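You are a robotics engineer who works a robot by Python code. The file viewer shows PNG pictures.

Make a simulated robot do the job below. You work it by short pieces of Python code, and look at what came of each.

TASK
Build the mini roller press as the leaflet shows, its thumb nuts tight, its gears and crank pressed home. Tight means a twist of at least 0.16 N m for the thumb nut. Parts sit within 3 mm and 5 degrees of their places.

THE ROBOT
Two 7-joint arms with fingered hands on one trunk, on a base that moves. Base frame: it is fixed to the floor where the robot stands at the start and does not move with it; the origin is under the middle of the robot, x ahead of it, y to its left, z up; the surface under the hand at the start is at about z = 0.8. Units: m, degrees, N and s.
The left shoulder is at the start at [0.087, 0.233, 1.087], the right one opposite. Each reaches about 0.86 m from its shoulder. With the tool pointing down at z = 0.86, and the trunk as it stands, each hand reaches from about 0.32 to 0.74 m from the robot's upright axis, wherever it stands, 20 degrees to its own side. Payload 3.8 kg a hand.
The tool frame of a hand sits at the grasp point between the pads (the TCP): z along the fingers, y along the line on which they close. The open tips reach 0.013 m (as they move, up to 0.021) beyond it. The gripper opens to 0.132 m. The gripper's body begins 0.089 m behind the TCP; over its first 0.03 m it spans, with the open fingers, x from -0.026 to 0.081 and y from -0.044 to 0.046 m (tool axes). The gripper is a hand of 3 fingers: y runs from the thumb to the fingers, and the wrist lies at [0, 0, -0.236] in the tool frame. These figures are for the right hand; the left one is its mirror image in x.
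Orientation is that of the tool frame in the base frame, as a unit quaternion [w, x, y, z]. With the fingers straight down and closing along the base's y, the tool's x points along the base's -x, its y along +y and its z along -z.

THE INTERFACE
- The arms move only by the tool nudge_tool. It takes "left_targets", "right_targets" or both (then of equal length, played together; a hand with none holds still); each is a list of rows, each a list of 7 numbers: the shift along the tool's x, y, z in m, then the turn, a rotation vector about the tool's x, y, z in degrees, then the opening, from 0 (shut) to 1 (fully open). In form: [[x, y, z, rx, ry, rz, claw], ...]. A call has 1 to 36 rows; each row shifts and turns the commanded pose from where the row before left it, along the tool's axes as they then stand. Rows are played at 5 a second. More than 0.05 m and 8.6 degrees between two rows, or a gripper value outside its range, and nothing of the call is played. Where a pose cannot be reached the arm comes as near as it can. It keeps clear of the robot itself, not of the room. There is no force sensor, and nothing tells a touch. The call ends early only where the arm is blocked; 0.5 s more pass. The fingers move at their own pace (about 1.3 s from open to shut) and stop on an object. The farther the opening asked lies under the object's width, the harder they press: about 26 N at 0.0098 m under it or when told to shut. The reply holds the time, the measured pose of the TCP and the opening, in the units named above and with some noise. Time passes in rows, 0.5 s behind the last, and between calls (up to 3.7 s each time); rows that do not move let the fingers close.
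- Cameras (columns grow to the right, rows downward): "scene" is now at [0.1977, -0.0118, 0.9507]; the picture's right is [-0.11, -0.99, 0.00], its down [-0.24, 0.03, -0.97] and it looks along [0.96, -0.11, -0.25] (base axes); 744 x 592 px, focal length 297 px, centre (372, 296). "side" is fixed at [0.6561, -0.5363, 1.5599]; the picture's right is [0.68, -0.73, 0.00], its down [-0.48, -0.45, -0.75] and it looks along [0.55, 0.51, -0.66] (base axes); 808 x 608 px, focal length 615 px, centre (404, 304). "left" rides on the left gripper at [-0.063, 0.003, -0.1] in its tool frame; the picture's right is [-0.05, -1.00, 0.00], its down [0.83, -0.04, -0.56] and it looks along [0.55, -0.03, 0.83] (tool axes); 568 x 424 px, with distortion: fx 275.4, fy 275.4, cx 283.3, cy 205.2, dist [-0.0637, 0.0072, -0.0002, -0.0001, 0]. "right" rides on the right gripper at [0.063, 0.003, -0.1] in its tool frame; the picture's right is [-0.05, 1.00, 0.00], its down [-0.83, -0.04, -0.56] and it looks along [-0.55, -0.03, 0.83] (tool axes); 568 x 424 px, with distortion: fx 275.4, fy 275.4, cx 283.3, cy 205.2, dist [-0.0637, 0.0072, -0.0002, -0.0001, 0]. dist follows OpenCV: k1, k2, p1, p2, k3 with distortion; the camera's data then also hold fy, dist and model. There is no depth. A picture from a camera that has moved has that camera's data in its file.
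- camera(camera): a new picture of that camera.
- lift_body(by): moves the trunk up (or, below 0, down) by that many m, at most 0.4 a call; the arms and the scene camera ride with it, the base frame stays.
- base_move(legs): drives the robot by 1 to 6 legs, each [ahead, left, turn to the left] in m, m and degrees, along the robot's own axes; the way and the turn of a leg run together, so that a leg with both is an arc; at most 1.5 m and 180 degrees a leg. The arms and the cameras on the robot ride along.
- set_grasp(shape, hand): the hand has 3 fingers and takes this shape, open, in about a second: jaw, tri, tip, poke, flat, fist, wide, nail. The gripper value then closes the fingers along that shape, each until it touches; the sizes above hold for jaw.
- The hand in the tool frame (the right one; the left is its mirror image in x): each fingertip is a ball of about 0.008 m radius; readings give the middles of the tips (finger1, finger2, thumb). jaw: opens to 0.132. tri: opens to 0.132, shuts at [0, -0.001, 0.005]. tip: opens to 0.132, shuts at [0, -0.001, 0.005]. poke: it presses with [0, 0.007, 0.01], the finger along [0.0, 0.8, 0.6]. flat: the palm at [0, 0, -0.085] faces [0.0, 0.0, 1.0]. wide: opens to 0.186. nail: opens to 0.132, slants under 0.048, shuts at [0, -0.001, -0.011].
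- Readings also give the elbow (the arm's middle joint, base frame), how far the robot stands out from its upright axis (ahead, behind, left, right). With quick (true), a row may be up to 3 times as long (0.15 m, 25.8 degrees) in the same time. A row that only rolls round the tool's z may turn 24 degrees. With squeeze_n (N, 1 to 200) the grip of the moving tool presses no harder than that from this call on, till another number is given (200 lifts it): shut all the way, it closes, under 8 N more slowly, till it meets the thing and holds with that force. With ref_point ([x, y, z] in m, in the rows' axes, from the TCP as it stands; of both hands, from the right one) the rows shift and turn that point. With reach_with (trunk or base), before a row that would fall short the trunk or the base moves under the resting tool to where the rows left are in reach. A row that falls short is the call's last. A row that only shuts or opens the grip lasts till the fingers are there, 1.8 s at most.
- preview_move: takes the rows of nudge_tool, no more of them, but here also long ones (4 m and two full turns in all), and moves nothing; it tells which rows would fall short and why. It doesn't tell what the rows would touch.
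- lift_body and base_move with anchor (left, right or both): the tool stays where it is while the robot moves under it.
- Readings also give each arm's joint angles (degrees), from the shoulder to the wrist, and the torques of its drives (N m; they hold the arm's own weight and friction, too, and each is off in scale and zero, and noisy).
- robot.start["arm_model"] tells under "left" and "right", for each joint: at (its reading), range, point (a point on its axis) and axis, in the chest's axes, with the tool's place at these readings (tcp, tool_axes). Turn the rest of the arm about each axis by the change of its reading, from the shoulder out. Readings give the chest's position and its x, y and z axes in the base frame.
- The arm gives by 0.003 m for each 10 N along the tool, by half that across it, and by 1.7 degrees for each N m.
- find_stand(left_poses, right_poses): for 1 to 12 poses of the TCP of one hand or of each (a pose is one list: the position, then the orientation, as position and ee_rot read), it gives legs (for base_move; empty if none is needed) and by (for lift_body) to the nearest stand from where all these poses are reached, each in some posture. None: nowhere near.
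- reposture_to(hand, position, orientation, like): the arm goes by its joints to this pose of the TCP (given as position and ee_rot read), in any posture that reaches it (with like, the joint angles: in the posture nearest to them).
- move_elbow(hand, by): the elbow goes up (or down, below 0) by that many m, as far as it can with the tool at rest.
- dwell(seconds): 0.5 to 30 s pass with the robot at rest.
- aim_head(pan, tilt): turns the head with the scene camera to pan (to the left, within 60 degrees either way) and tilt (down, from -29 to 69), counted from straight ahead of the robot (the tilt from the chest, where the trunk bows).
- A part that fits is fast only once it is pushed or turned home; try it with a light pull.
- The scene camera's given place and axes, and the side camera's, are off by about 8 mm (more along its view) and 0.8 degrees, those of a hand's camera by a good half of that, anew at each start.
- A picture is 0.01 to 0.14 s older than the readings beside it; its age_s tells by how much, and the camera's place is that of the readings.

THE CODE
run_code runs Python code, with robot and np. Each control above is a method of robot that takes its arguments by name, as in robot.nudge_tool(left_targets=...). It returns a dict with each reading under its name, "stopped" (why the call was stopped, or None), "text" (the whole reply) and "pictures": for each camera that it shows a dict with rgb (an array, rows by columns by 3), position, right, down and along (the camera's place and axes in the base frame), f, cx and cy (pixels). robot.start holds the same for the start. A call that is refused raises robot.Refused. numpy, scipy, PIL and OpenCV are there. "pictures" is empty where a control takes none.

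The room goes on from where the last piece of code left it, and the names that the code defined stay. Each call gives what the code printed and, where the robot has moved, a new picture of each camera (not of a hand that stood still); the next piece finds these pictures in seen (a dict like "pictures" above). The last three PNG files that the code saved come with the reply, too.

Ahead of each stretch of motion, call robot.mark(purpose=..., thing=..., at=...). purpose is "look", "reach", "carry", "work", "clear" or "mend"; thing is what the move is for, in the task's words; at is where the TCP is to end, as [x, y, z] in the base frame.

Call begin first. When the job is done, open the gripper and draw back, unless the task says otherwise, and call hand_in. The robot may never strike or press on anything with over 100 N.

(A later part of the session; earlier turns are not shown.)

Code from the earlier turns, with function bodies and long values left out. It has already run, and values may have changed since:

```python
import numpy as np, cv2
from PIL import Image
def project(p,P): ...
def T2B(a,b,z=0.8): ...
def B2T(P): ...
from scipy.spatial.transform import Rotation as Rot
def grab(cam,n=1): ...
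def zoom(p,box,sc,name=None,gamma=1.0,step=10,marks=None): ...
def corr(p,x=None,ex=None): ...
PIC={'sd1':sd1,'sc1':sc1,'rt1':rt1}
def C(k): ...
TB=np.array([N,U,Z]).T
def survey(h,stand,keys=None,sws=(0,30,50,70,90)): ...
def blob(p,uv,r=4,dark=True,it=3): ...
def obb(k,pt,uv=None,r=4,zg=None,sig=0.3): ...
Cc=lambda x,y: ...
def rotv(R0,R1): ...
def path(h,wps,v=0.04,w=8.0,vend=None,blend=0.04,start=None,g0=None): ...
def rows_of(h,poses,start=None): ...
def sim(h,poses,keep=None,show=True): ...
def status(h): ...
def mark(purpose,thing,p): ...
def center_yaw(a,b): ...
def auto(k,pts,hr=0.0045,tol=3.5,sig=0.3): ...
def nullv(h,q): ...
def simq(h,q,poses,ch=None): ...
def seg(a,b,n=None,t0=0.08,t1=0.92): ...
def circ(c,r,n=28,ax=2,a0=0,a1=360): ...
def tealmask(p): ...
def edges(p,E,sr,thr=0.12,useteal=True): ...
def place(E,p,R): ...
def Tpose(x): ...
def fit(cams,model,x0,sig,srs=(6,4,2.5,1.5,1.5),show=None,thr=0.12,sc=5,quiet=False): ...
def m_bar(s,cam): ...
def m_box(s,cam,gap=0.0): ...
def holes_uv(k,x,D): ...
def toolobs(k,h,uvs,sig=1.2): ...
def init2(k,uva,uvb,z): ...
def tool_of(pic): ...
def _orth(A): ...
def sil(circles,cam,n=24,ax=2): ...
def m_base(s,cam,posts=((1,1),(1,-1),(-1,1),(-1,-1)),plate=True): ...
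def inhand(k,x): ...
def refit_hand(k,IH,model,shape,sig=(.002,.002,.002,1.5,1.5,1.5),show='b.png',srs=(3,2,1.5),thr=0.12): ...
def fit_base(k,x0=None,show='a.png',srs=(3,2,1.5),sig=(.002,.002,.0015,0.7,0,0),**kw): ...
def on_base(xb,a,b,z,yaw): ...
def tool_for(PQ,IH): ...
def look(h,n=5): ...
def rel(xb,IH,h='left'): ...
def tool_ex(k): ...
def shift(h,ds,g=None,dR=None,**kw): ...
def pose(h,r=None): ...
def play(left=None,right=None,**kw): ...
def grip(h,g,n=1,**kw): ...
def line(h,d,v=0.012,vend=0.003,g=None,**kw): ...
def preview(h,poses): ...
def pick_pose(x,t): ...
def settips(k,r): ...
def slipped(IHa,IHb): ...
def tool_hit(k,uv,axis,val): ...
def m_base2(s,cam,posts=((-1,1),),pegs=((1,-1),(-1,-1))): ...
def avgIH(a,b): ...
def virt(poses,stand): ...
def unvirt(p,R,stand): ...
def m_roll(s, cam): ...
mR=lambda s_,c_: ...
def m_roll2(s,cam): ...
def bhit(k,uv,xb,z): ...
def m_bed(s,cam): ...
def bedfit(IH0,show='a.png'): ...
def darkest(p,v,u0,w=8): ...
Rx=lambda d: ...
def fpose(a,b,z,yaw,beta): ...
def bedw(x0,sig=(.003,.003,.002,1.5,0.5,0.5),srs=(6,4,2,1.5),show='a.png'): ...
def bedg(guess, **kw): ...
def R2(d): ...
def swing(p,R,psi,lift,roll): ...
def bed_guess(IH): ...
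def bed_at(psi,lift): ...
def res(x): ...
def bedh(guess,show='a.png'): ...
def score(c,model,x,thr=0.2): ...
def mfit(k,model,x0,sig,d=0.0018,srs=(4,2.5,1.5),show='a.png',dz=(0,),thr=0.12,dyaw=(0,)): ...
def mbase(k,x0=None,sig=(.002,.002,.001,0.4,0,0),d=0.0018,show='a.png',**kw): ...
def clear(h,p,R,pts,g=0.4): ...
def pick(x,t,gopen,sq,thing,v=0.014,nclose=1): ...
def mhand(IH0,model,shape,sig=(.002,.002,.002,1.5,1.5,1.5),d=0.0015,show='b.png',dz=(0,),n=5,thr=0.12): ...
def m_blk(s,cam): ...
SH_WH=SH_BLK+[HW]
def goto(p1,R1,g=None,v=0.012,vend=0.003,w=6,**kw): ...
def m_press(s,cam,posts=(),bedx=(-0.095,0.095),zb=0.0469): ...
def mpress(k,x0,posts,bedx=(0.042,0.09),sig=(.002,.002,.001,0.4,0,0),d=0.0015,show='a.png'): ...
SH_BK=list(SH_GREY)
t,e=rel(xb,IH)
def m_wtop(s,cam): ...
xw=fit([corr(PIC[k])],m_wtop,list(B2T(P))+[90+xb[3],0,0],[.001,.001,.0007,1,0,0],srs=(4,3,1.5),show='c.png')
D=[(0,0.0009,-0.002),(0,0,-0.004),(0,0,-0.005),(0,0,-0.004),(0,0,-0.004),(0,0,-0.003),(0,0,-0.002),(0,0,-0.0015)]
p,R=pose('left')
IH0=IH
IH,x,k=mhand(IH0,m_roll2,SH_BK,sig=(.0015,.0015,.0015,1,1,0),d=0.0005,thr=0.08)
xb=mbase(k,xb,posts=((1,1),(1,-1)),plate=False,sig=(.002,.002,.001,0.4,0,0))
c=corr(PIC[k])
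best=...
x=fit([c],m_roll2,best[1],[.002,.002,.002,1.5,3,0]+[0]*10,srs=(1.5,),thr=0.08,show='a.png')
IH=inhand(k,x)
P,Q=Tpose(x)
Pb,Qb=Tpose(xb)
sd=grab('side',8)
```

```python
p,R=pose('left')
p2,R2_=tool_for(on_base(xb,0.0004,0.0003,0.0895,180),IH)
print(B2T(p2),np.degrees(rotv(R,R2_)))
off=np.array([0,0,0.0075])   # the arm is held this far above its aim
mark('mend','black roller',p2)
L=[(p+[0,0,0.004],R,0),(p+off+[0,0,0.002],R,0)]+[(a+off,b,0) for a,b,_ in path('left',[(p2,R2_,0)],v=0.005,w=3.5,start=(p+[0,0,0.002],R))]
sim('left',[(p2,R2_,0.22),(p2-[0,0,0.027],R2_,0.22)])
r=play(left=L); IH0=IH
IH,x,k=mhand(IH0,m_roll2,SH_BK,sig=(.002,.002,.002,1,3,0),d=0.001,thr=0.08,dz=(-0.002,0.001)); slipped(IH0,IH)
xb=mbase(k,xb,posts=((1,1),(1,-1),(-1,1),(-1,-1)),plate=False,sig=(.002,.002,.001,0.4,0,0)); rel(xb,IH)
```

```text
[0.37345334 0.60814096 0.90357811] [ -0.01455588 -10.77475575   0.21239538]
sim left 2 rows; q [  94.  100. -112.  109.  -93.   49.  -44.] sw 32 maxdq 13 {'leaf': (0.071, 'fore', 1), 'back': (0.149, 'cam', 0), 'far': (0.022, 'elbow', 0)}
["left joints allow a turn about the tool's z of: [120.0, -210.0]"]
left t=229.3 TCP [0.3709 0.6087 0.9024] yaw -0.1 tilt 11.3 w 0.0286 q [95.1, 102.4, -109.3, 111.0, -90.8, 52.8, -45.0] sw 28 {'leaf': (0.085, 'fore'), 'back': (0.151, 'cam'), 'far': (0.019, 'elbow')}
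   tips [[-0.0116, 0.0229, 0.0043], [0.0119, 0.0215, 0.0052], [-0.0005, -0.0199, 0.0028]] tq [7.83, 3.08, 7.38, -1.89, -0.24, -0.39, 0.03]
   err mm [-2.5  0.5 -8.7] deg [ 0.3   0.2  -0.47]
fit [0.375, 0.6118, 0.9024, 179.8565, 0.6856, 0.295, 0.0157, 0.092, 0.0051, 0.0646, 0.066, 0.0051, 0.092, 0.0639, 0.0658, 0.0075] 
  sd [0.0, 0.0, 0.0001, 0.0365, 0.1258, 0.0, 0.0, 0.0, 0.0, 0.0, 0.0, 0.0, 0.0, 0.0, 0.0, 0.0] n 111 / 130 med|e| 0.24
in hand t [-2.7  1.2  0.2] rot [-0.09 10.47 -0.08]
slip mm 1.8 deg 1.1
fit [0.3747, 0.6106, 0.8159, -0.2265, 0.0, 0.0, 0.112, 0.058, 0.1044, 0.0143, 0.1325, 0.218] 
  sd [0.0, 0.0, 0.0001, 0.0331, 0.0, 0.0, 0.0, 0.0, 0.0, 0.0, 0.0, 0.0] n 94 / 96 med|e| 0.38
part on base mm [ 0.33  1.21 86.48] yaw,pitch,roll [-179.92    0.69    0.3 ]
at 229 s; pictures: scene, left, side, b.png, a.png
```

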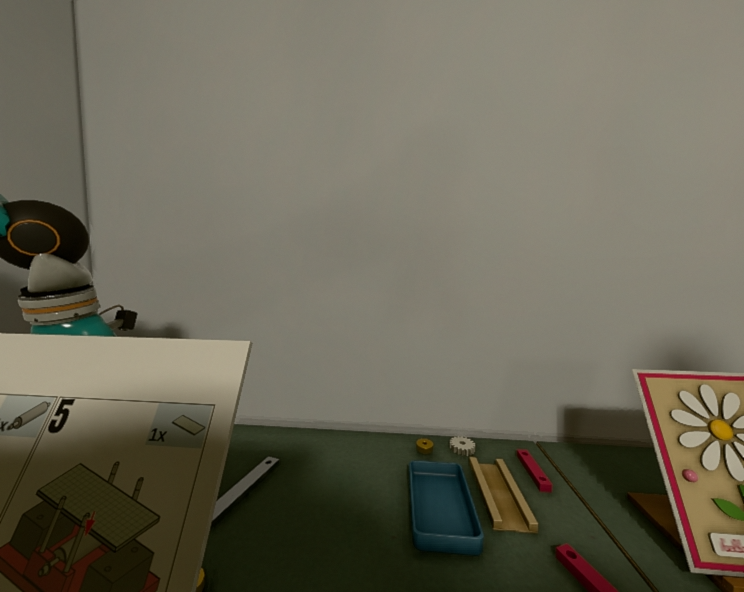

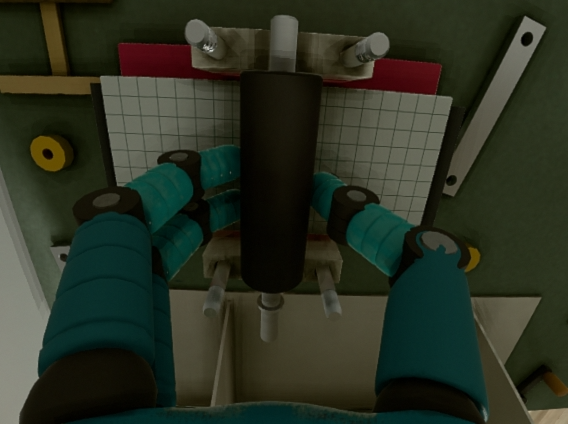

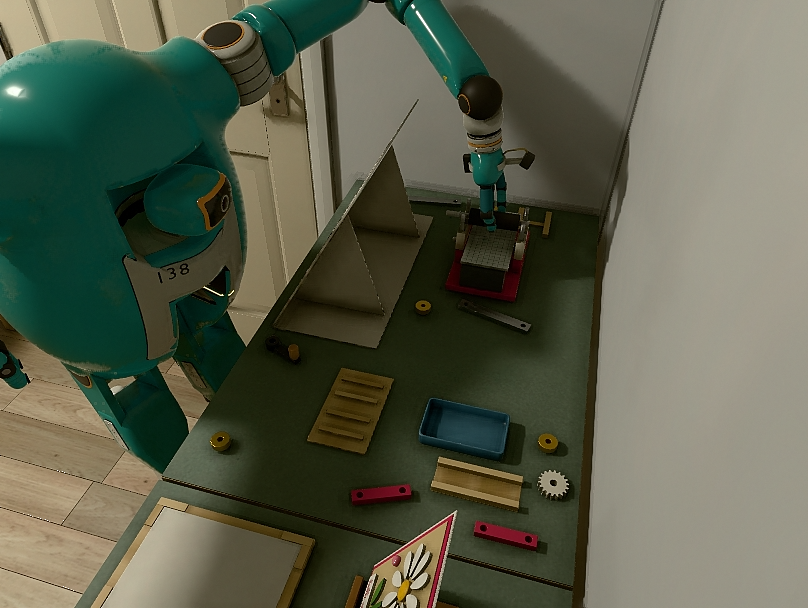

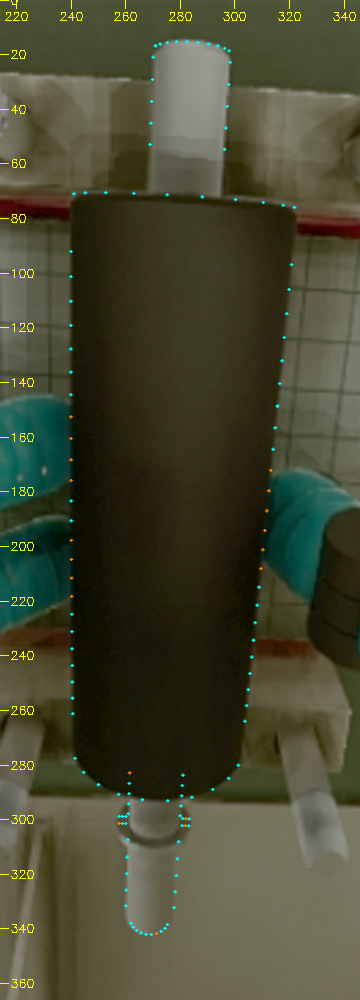

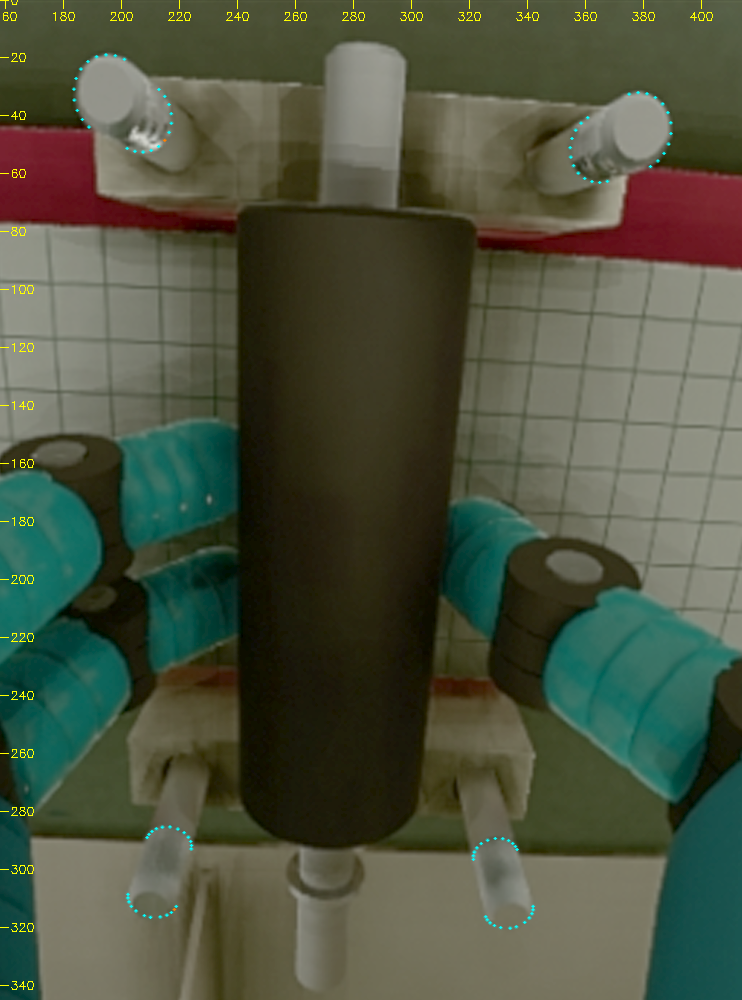

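```python
mark('carry','black roller',pose('left')[0]-[0,0,0.023])
r=shift('left',[(0.0001,-0.0009,0),(0,0,-0.002),(0,0,-0.0025),(0,0,-0.0025)],g=0); IH0=IH
IH,x,k=mhand(IH0,m_roll2,SH_BK,sig=(.002,.002,.002,1,3,0),d=0.001,thr=0.08,dz=(-0.001,0.001)); slipped(IH0,IH)
xb=mbase(k,xb,posts=((1,1),(1,-1),(-1,1),(-1,-1)),plate=False,sig=(.002,.002,.001,0.4,0,0)); rel(xb,IH)
```

```text
["left joints allow a turn about the tool's z of: [120.0, -210.0]"]
left t=230.4 TCP [0.372  0.6075 0.8961] yaw -0.3 tilt 11.1 w 0.0286 q [94.3, 101.8, -109.5, 110.8, -91.2, 52.0, -44.5] sw 29 {'leaf': (0.081, 'fore'), 'back': (0.149, 'cam'), 'far': (0.021, 'elbow')}
   tips [[-0.0115, 0.0236, 0.0051], [0.0123, 0.021, 0.0056], [-0.0005, -0.0199, 0.0028]] tq [6.76, 2.18, 5.78, -1.19, 0.18, -0.01, -0.02]
   err mm [-0.3 -2.3  1. ] deg [-0.05  0.04  0.04]
fit [0.376, 0.6094, 0.8957, 179.7081, -4.6796, 0.3099, 0.0157, 0.092, 0.0051, 0.0646, 0.066, 0.0051, 0.092, 0.0639, 0.0658, 0.0075] 
  sd [0.0001, 0.0, 0.0001, 0.04, 0.1676, 0.0, 0.0, 0.0, 0.0, 0.0, 0.0, 0.0, 0.0, 0.0, 0.0, 0.0] n 103 / 130 med|e| 0.30
in hand t [-2.7  1.2  0.1] rot [-0.08 15.65  0.04]
slip mm 0.2 deg 5.2
fit [0.3758, 0.6095, 0.8155, -0.2179, 0.0, 0.0, 0.112, 0.058, 0.1044, 0.0143, 0.1325, 0.218] 
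  sd [0.0, 0.0, 0.0001, 0.0337, 0.0, 0.0, 0.0, 0.0, 0.0, 0.0, 0.0, 0.0] n 92 / 96 med|e| 0.44
part on base mm [ 0.17 -0.18 80.26] yaw,pitch,roll [179.93  -4.68   0.31]
at 231 s; pictures: scene, left, side, b.png, a.png
```

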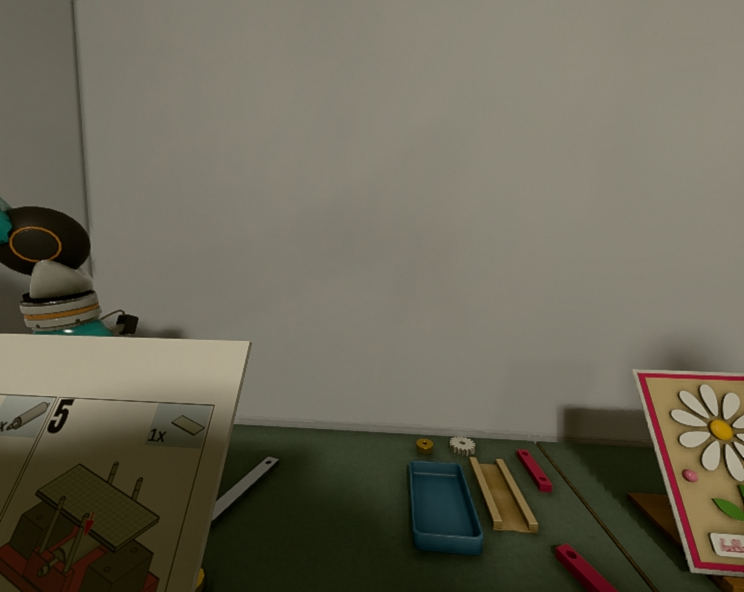

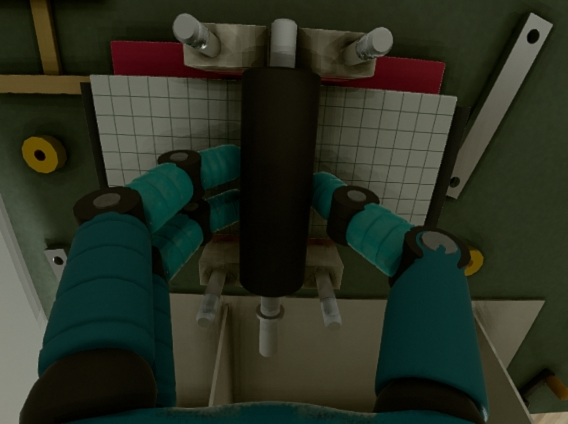

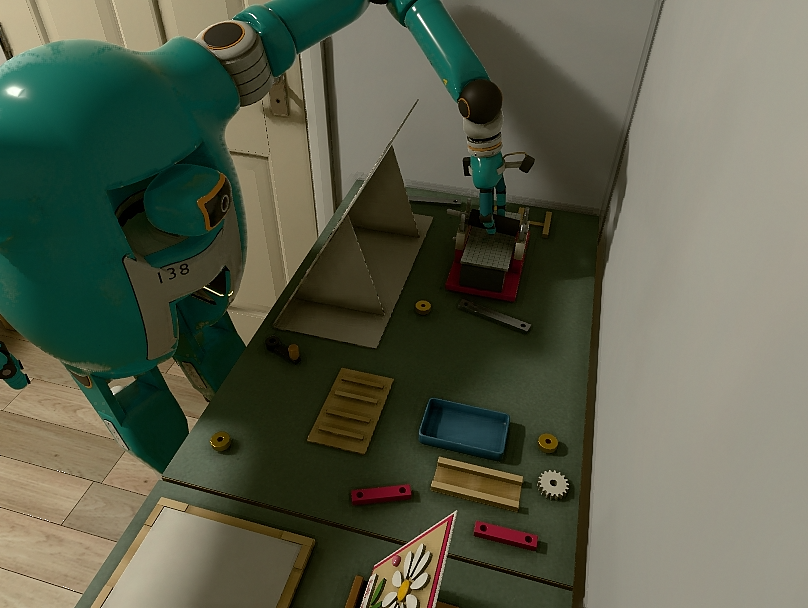

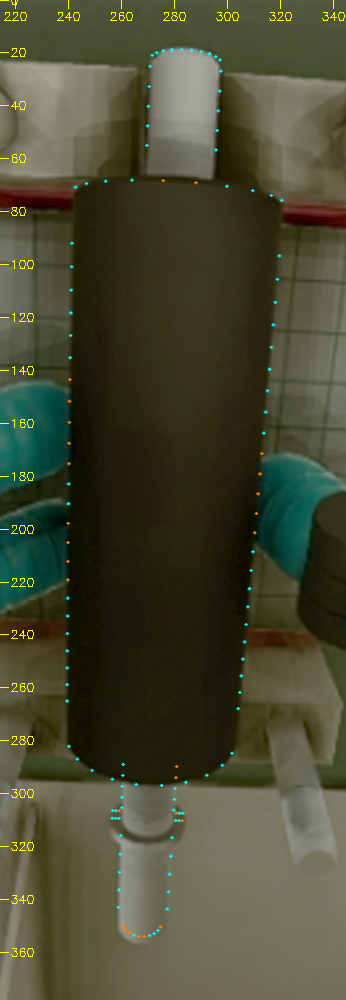

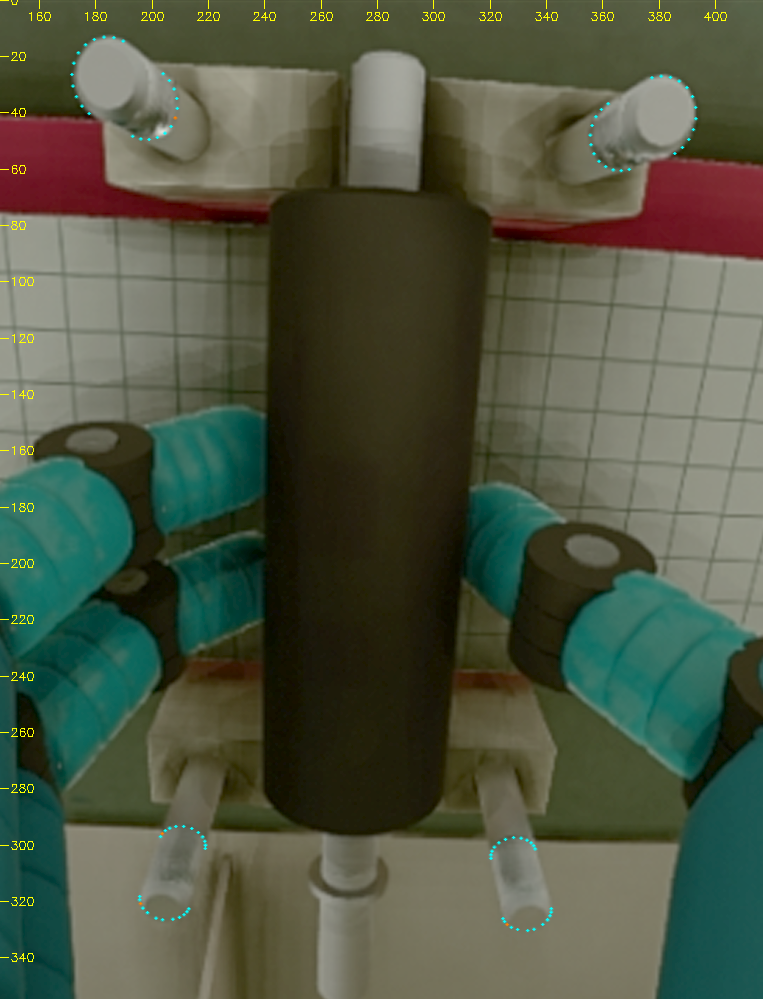

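```python
import inspect
k=look('left',8)
zoom(PIC[k],(0,0,568,424),2.4,'a.png',0.7,step=20)
ps=grab('side',8); psc=grab('scene',8)
uv=project(ps,T2B(0.375,0.6096,0.88)[None]); print(uv)
u,v=uv[0]
zoom(ps,(int(u-70),int(v-60),int(u+70),int(v+50)),9,'b.png',0.7)
uv=project(psc,T2B(0.375,0.6096,0.88)[None]); print(uv)
u,v=uv[0]
zoom(psc,(int(u-70),int(v-60),int(u+70),int(v+50)),9,'c.png',0.7)
print(SH_BK, SH_WH, xb, IH)
```

```text
[[499.53116463 235.35601632]]
[[ 99.76492838 448.1264594 ]]
[np.float64(0.0157), np.float64(0.092), np.float64(0.0051), np.float64(0.06457283762531953), np.float64(0.066), np.float64(0.0051), 0.092, np.float64(0.06393638425668195), np.float64(0.06575198917231262), np.float64(0.0075)] [0.08, 0.016, 0.058, 0.0046, np.float64(0.03773548132966361)] [ 0.37583496  0.60953057  0.81546165 -0.21793871  0.          0.
  0.112       0.058       0.1044      0.0143      0.1325      0.218     ] (array([-0.0027199 ,  0.0011982 ,  0.00006709]), array([[ 0.9629136 ,  0.0008652 , -0.26980855],
       [ 0.0004652 , -0.9999987 , -0.00154647],
       [-0.26980954,  0.00136361, -0.96291274]]))
at 231 s; pictures: a.png, b.png, c.png
```

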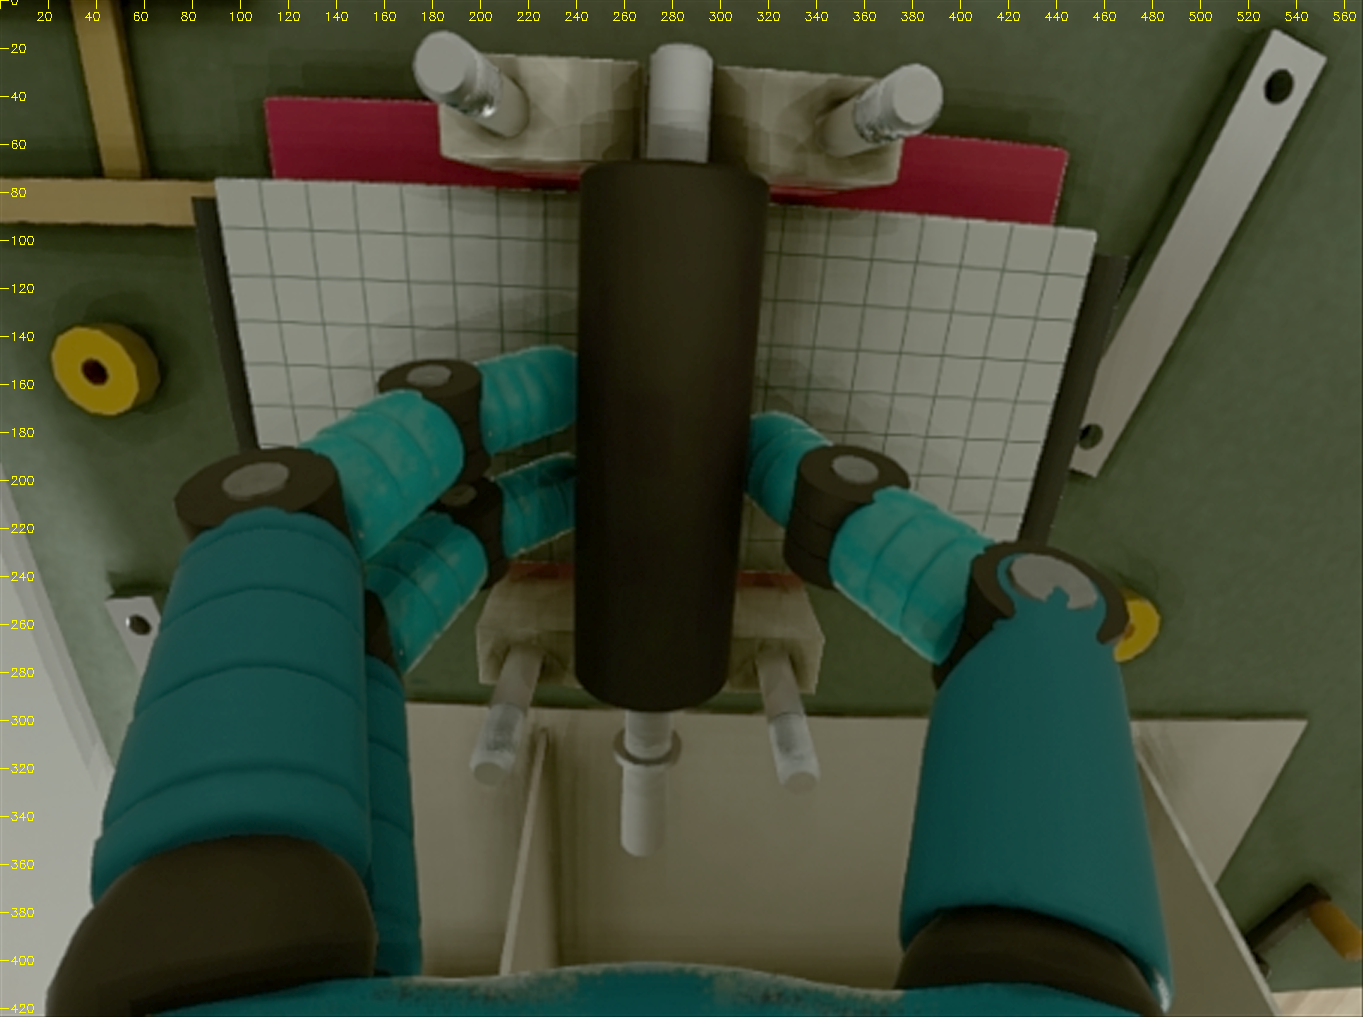

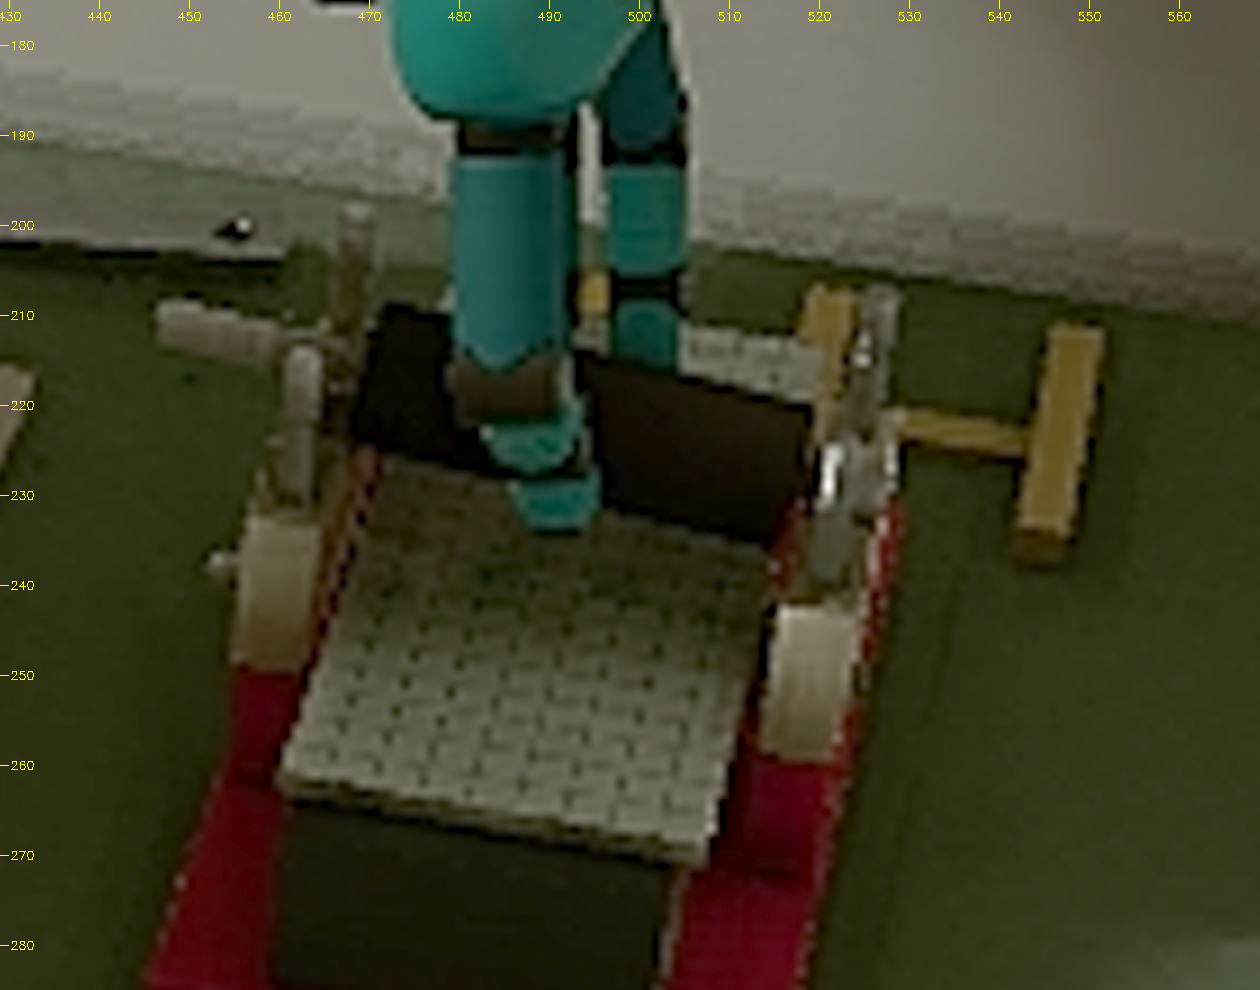

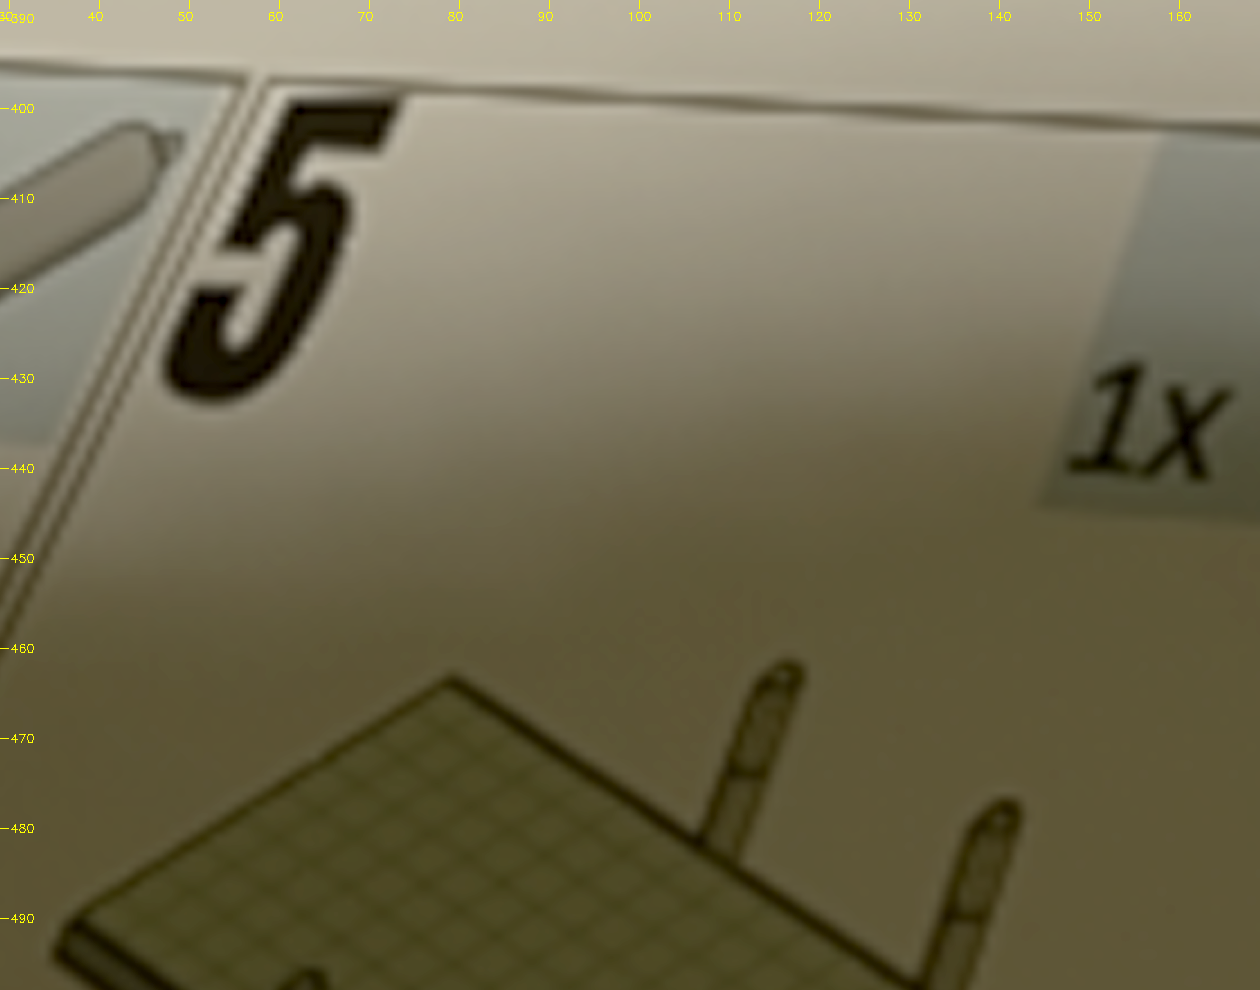

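```python
c=corr(PIC[k])
xb2=mpress(k,xb,posts=((1,1),(1,-1),(-1,1),(-1,-1))) if False else xb
P,Q=Tpose(xb)
def bp(a,b,z): return P+Q@np.array([a,b,z])
marks=[project(c,bp(a,b,0.0702)[None])[0] for a in(-0.048,-0.064) for b in (-0.04,-0.02,0.02,0.04)]
zoom(PIC[k],(190,220,360,370),8,'a.png',0.6,marks=marks)
print('cam on base',Q.T@(c['position']-P))
```

```text
cam on base [0.04008814 0.0010087  0.1956675 ]
at 231 s; pictures: a.png
```

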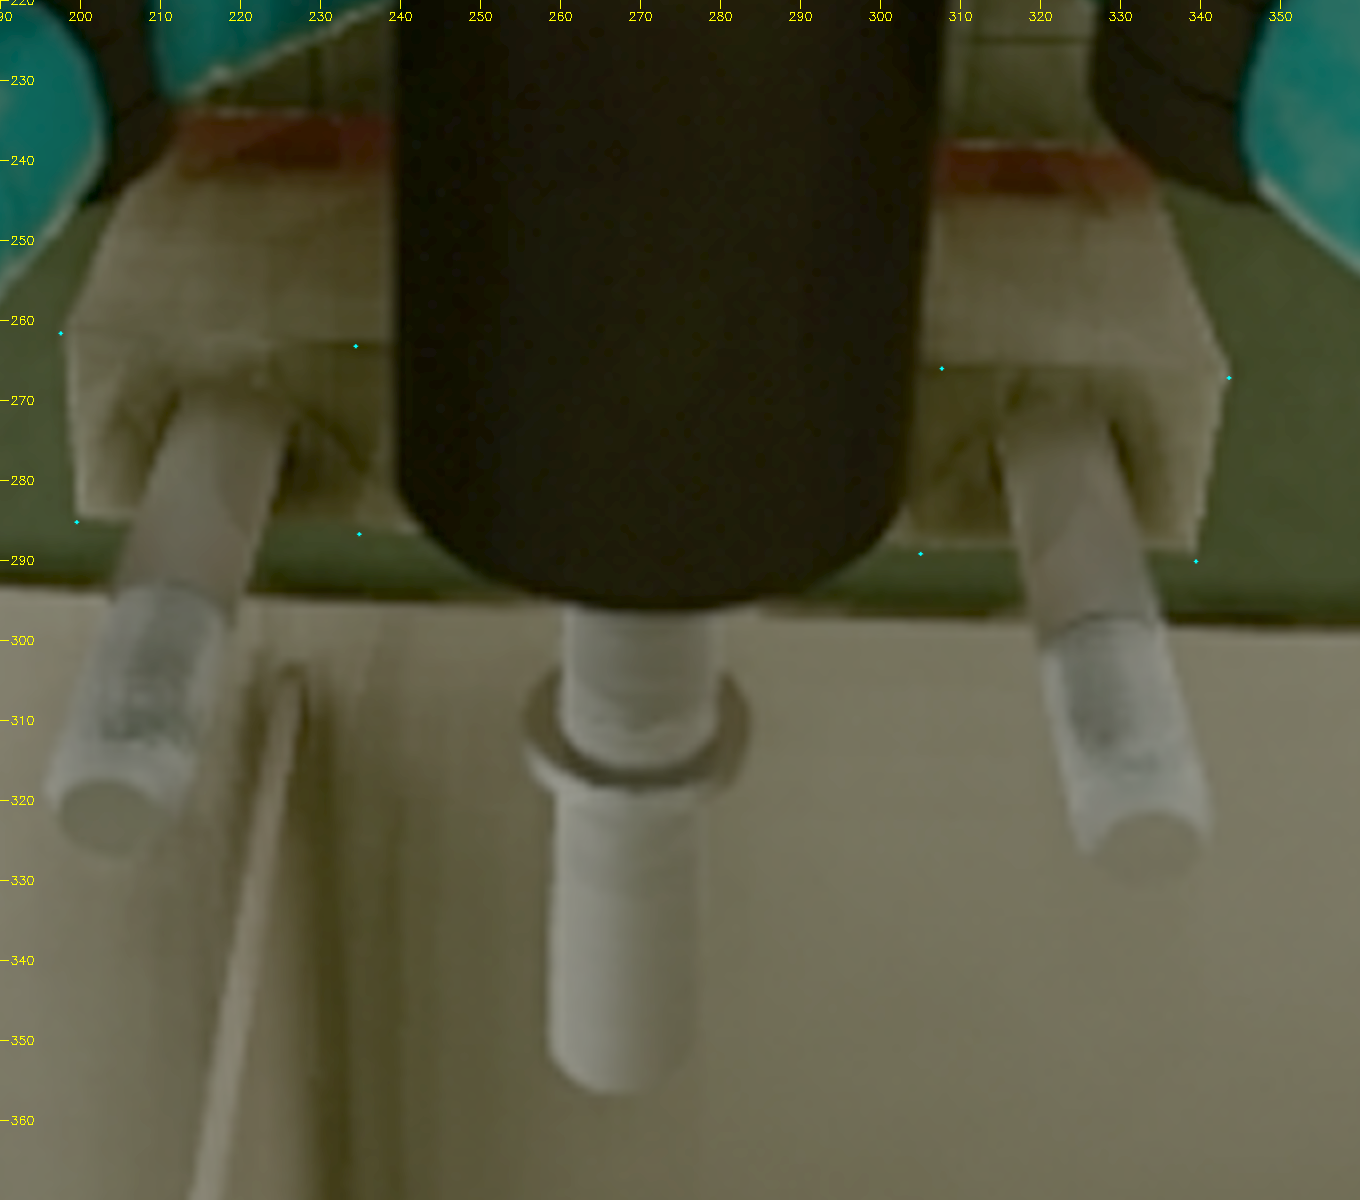

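```python
t,e=rel(xb,IH)
for cc,zz in ((0.0014,0.0803),(0.0,0.066)):
    p1,R1=tool_for(on_base(xb,cc,0,zz,e[0]),IH)
    print(B2T(p1), Rot.from_matrix(TB.T@R1).as_euler('ZYX',degrees=True))
```

```text
part on base mm [ 0.15 -0.19 80.25] yaw,pitch,roll [179.93  -4.69   0.31]
[0.37459228 0.60833828 0.89509426] [ 179.7586035    15.6528749  -179.90798088]
[0.37319229 0.6083436  0.88079426] [ 179.7586035    15.6528749  -179.90798088]
at 231 s; pictures: none, as the robot has not moved
```

```python
p0,R0=pose('left')
w1=(p0+TB@np.array([0.0013,0,0.0002]),R0,0)
p1,R1=tool_for(on_base(xb,0.0012,0,0.0803,e[0]),IH)
p2,R2=tool_for(on_base(xb,0.0,0,0.066,e[0]),IH)
L=[w1,w1]+path('left',[(p1,R1,0)],v=0.004,w=2.5,vend=0.002,start=w1[:2])
print(len(L)); sim('left',L); sim('left',L+path('left',[(p2,R2,0)],v=0.004,start=(p1,R1)))
status('left')
```

```text
5
sim left 5 rows; q [  94.  104. -110.  114.  -98.   49.  -39.] sw 29 maxdq 3 {'leaf': (0.072, 'fore', 4), 'back': (0.147, 'cam', 0), 'far': (0.016, 'elbow', 4)}
sim left 11 rows; q [  92.  102. -111.  114. -100.   46.  -38.] sw 31 maxdq 3 {'leaf': (0.063, 'fore', 10), 'back': (0.147, 'cam', 0), 'far': (0.016, 'elbow', 4)}
left t=230.4 TCP [0.3733 0.6081 0.8953] yaw -0.2 tilt 11.0 w 0.0286 q [94.3, 101.8, -109.5, 110.8, -91.2, 52.0, -44.5] sw 29 {'leaf': (0.081, 'fore'), 'back': (0.148, 'cam'), 'far': (0.021, 'elbow')}
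   tips [[-0.0115, 0.0236, 0.0051], [0.0123, 0.021, 0.0056], [-0.0005, -0.0199, 0.0028]] tq [6.76, 2.18, 5.78, -1.19, 0.18, -0.01, -0.02]
at 231 s; pictures: none, as the robot has not moved
```

```python
mark('carry','black roller',p1)
play(left=L)
IH2,x,k=mhand(IH,m_roll2,SH_BK,sig=(.002,.002,.002,1.5,3,0),d=0.001,show='b.png')
slipped(IH,IH2); IH=IH2
xb=mpress(k,xb,posts=((1,1),(1,-1),(-1,1),(-1,-1)),bedx=(0.042,0.09)); t,e=rel(xb,IH); status('left')
```

```text
["left joints allow a turn about the tool's z of: [130.0, -210.0]"]
left t=232.0 TCP [0.3709 0.6089 0.8954] yaw -0.3 tilt 15.6 w 0.0286 q [93.3, 103.6, -109.6, 114.7, -98.9, 48.7, -38.7] sw 29 {'leaf': (0.07, 'fore'), 'back': (0.16, 'cam'), 'far': (0.016, 'elbow')}
   tips [[-0.0115, 0.0236, 0.0051], [0.0123, 0.021, 0.0056], [-0.0005, -0.0199, 0.0028]] tq [7.15, 3.25, 6.15, -1.12, -0.11, -0.12, 0.0]
   err mm [-3.5  0.5  0.3] deg [-0.2   0.07  0.05]
fit [0.3745, 0.6095, 0.8966, 179.8357, -4.2953, -0.2727, 0.0157, 0.092, 0.0051, 0.0646, 0.066, 0.0051, 0.092, 0.0639, 0.0658, 0.0075] 
  sd [0.0001, 0.0, 0.0001, 0.0424, 0.1957, 0.0, 0.0, 0.0, 0.0, 0.0, 0.0, 0.0, 0.0, 0.0, 0.0, 0.0] n 102 / 130 med|e| 0.35
in hand t [-2.6  1.2  0.1] rot [-0.11 19.93 -0.18]
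slip mm 0.1 deg 4.3
fit [0.3743, 0.6094, 0.8165, -0.2942, 0.0, 0.0, 0.112, 0.058, 0.1044, 0.0143, 0.1325, 0.218] 
  sd [0.0, 0.0, 0.0001, 0.0231, 0.0, 0.0, 0.0, 0.0, 0.0, 0.0, 0.0, 0.0] n 119 / 156 med|e| 0.23
part on base mm [ 0.2   0.09 80.04] yaw,pitch,roll [-179.87   -4.3    -0.27]
left t=232.0 TCP [0.372  0.6084 0.8959] yaw -0.4 tilt 15.6 w 0.0286 q [93.3, 103.6, -109.6, 114.7, -98.9, 48.7, -38.7] sw 29 {'leaf': (0.07, 'fore'), 'back': (0.159, 'cam'), 'far': (0.016, 'elbow')}
   tips [[-0.0115, 0.0236, 0.0051], [0.0123, 0.021, 0.0056], [-0.0005, -0.0199, 0.0028]] tq [7.15, 3.25, 6.15, -1.12, -0.11, -0.12, 0.0]
at 232 s; pictures: scene, left, side, b.png, a.png
```

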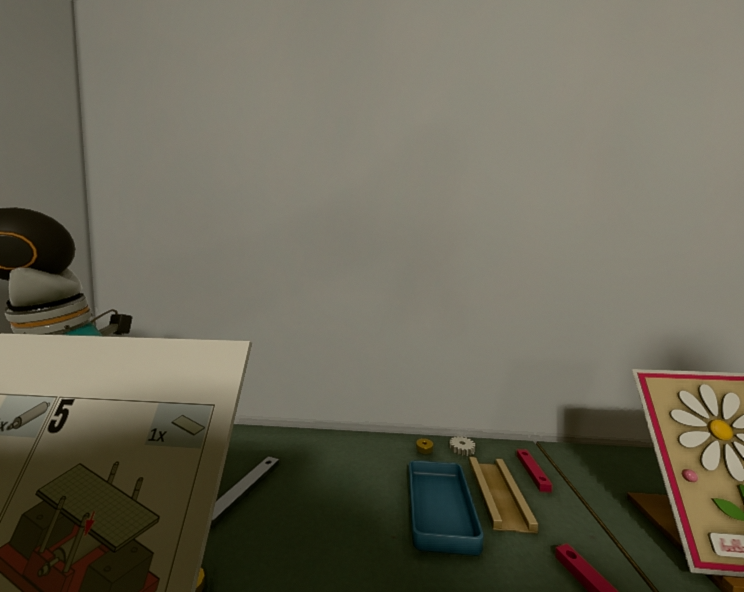

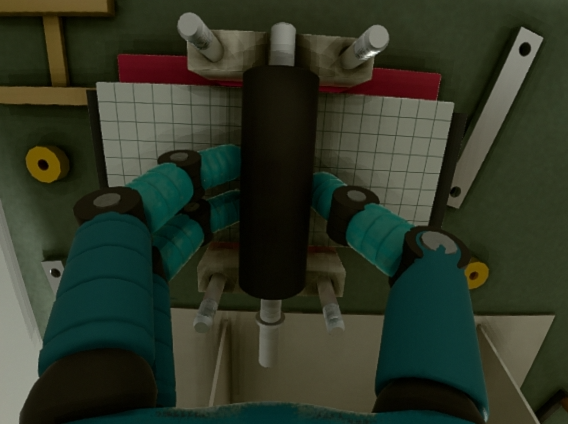

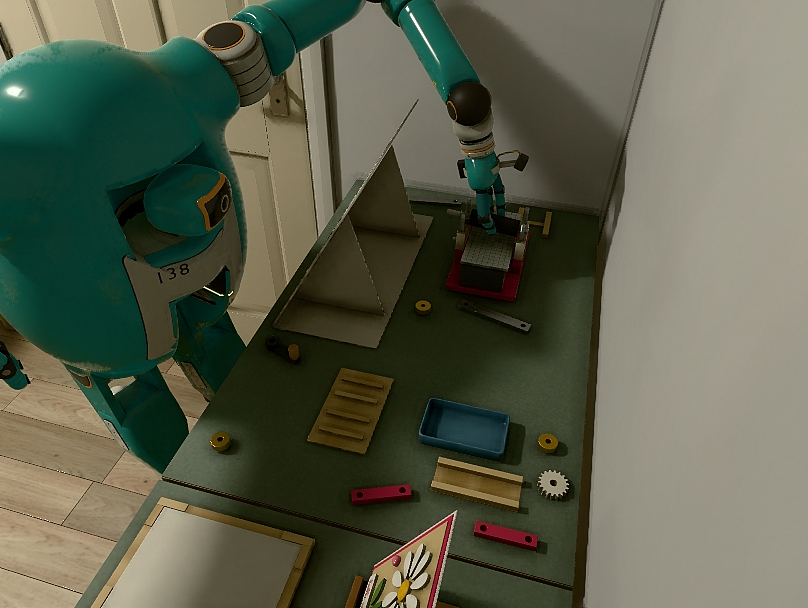

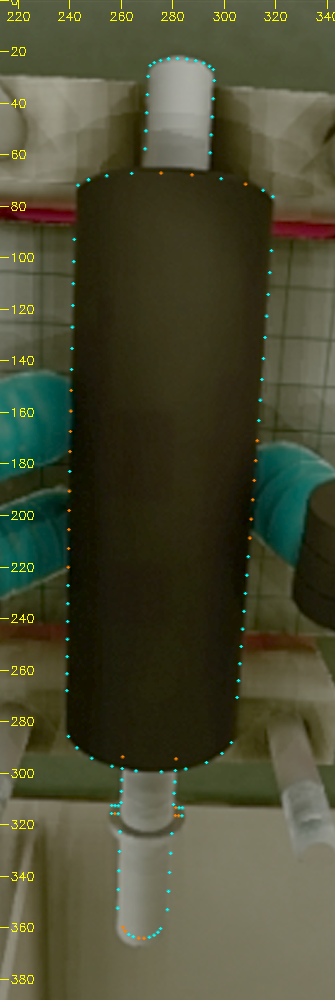

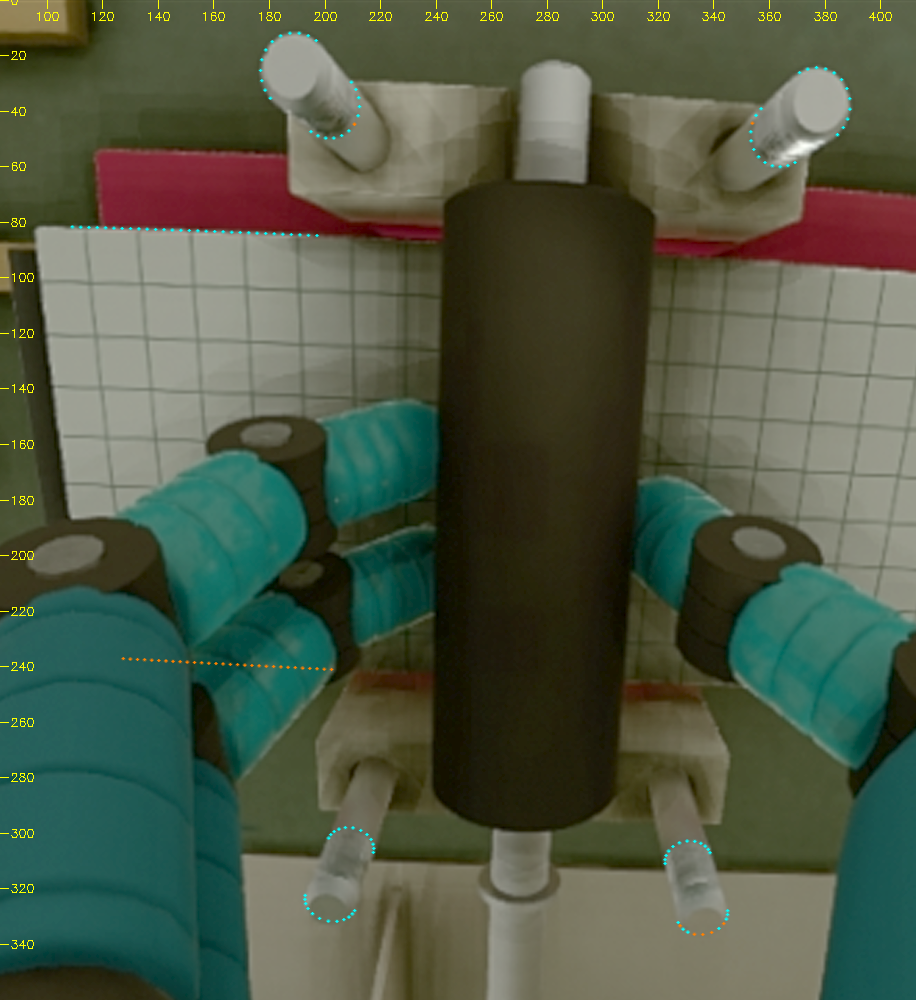

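```python
ps2=grab('side',8)
def shiftof(a,b,box):
    x0,y0,x1,y1=box
    A=cv2.cvtColor(a['rgb'],cv2.COLOR_RGB2GRAY).astype(np.float32); B=cv2.cvtColor(b['rgb'],cv2.COLOR_RGB2GRAY).astype(np.float32)
    M=np.array([[1,0,x0],[0,1,y0]],np.float32)
    cc,M=cv2.findTransformECC(A[y0:y1,x0:x1],B,M,cv2.MOTION_TRANSLATION,(3,200,1e-6),None,1)
    return round(cc,3),(M[:,2]-[x0,y0]).round(3)
print('base plate',shiftof(ps,ps2,(440,270,525,305)))
print('tray',shiftof(ps,ps2,(415,390,515,465)))
print('long end',shiftof(ps,ps2,(443,205,460,218)))
print('thumb tip',shiftof(ps,ps2,(483,227,498,237)))
print('front block',shiftof(ps,ps2,(453,230,467,253)))
print('rear block',shiftof(ps,ps2,(512,240,527,262)))
a=zoom(ps,(430,185,560,275),5.5,None,0.6); b=zoom(ps2,(430,185,560,275),5.5,None,0.6)
Image.fromarray(np.vstack([a,b])).save('a.png')
for i in range(4):
    pp=grab('left',5); print(B2T(tool_of(pp)[0]).round(4))
```

```text
base plate (0.992, array([0.005, 0.004]))
tray (0.999, array([ 0.002, -0.003]))
long end (0.984, array([0.081, 0.044]))
thumb tip (0.826, array([0.115, 0.43 ]))
front block (0.973, array([0.038, 0.078]))
rear block (0.998, array([ 0.017, -0.028]))
[0.372  0.6084 0.8959]
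[0.372  0.6084 0.8959]
[0.372  0.6084 0.8959]
[0.372  0.6084 0.8959]
at 232 s; pictures: a.png
```

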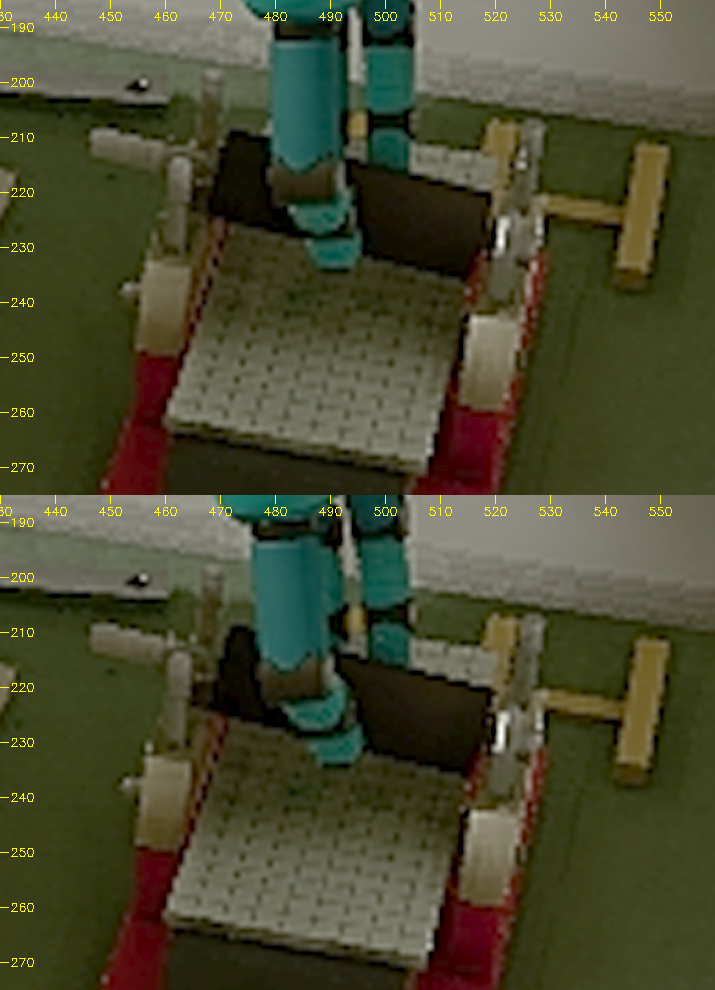

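```python
def chk(posts=((1,1),(1,-1),(-1,1),(-1,-1))):
    global IH,x,k,xb,t,e
    IH2,x,k=mhand(IH,m_roll2,SH_BK,sig=(.002,.002,.002,1.5,3,0),d=0.001,show='b.png')
    slipped(IH,IH2); IH=IH2
    xb=mpress(k,xb,posts=posts,bedx=(0.042,0.09)); t,e=rel(xb,IH)
mark('carry','black roller',pose('left')[0]+TB@np.array([0.0025,0,0.0008]))
shift('left',[(0.0012,0,0.0008),(0.0013,0,0)])
chk()
```

```text
["left joints allow a turn about the tool's z of: [130.0, -210.0]"]
left t=232.9 TCP [0.3729 0.6088 0.8956] yaw -0.3 tilt 15.9 w 0.0264 q [93.2, 103.5, -109.5, 114.4, -99.0, 48.6, -38.8] sw 29 {'leaf': (0.07, 'fore'), 'back': (0.158, 'cam'), 'far': (0.016, 'elbow')}
   tips [[-0.0115, 0.0236, 0.0051], [0.0125, 0.0225, 0.006], [0.0005, -0.0199, 0.0039]] tq [8.6, 2.71, 8.05, -2.26, -0.56, -0.63, 0.04]
   err mm [-1.6  0.4 -1.1] deg [-0.05 -0.29 -0.11]
fit [0.3777, 0.6104, 0.8966, 179.8814, 0.7348, -0.2479, 0.0157, 0.092, 0.0051, 0.0646, 0.066, 0.0051, 0.092, 0.0639, 0.0658, 0.0075] 
  sd [0.0001, 0.0, 0.0002, 0.0434, 0.1981, 0.0, 0.0, 0.0, 0.0, 0.0, 0.0, 0.0, 0.0, 0.0, 0.0, 0.0] n 93 / 130 med|e| 0.36
in hand t [-2.7  1.5 -0.5] rot [-0.11 15.14 -0.14]
slip mm 0.7 deg 4.8
fit [0.3761, 0.6091, 0.816, -0.2896, 0.0, 0.0, 0.112, 0.058, 0.1044, 0.0143, 0.1325, 0.218] 
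  sd [0.0, 0.0, 0.0001, 0.0232, 0.0, 0.0, 0.0, 0.0, 0.0, 0.0, 0.0, 0.0] n 122 / 156 med|e| 0.23
part on base mm [ 1.57  1.32 80.63] yaw,pitch,roll [-179.83    0.73   -0.25]
at 234 s; pictures: scene, side, b.png, a.png
```

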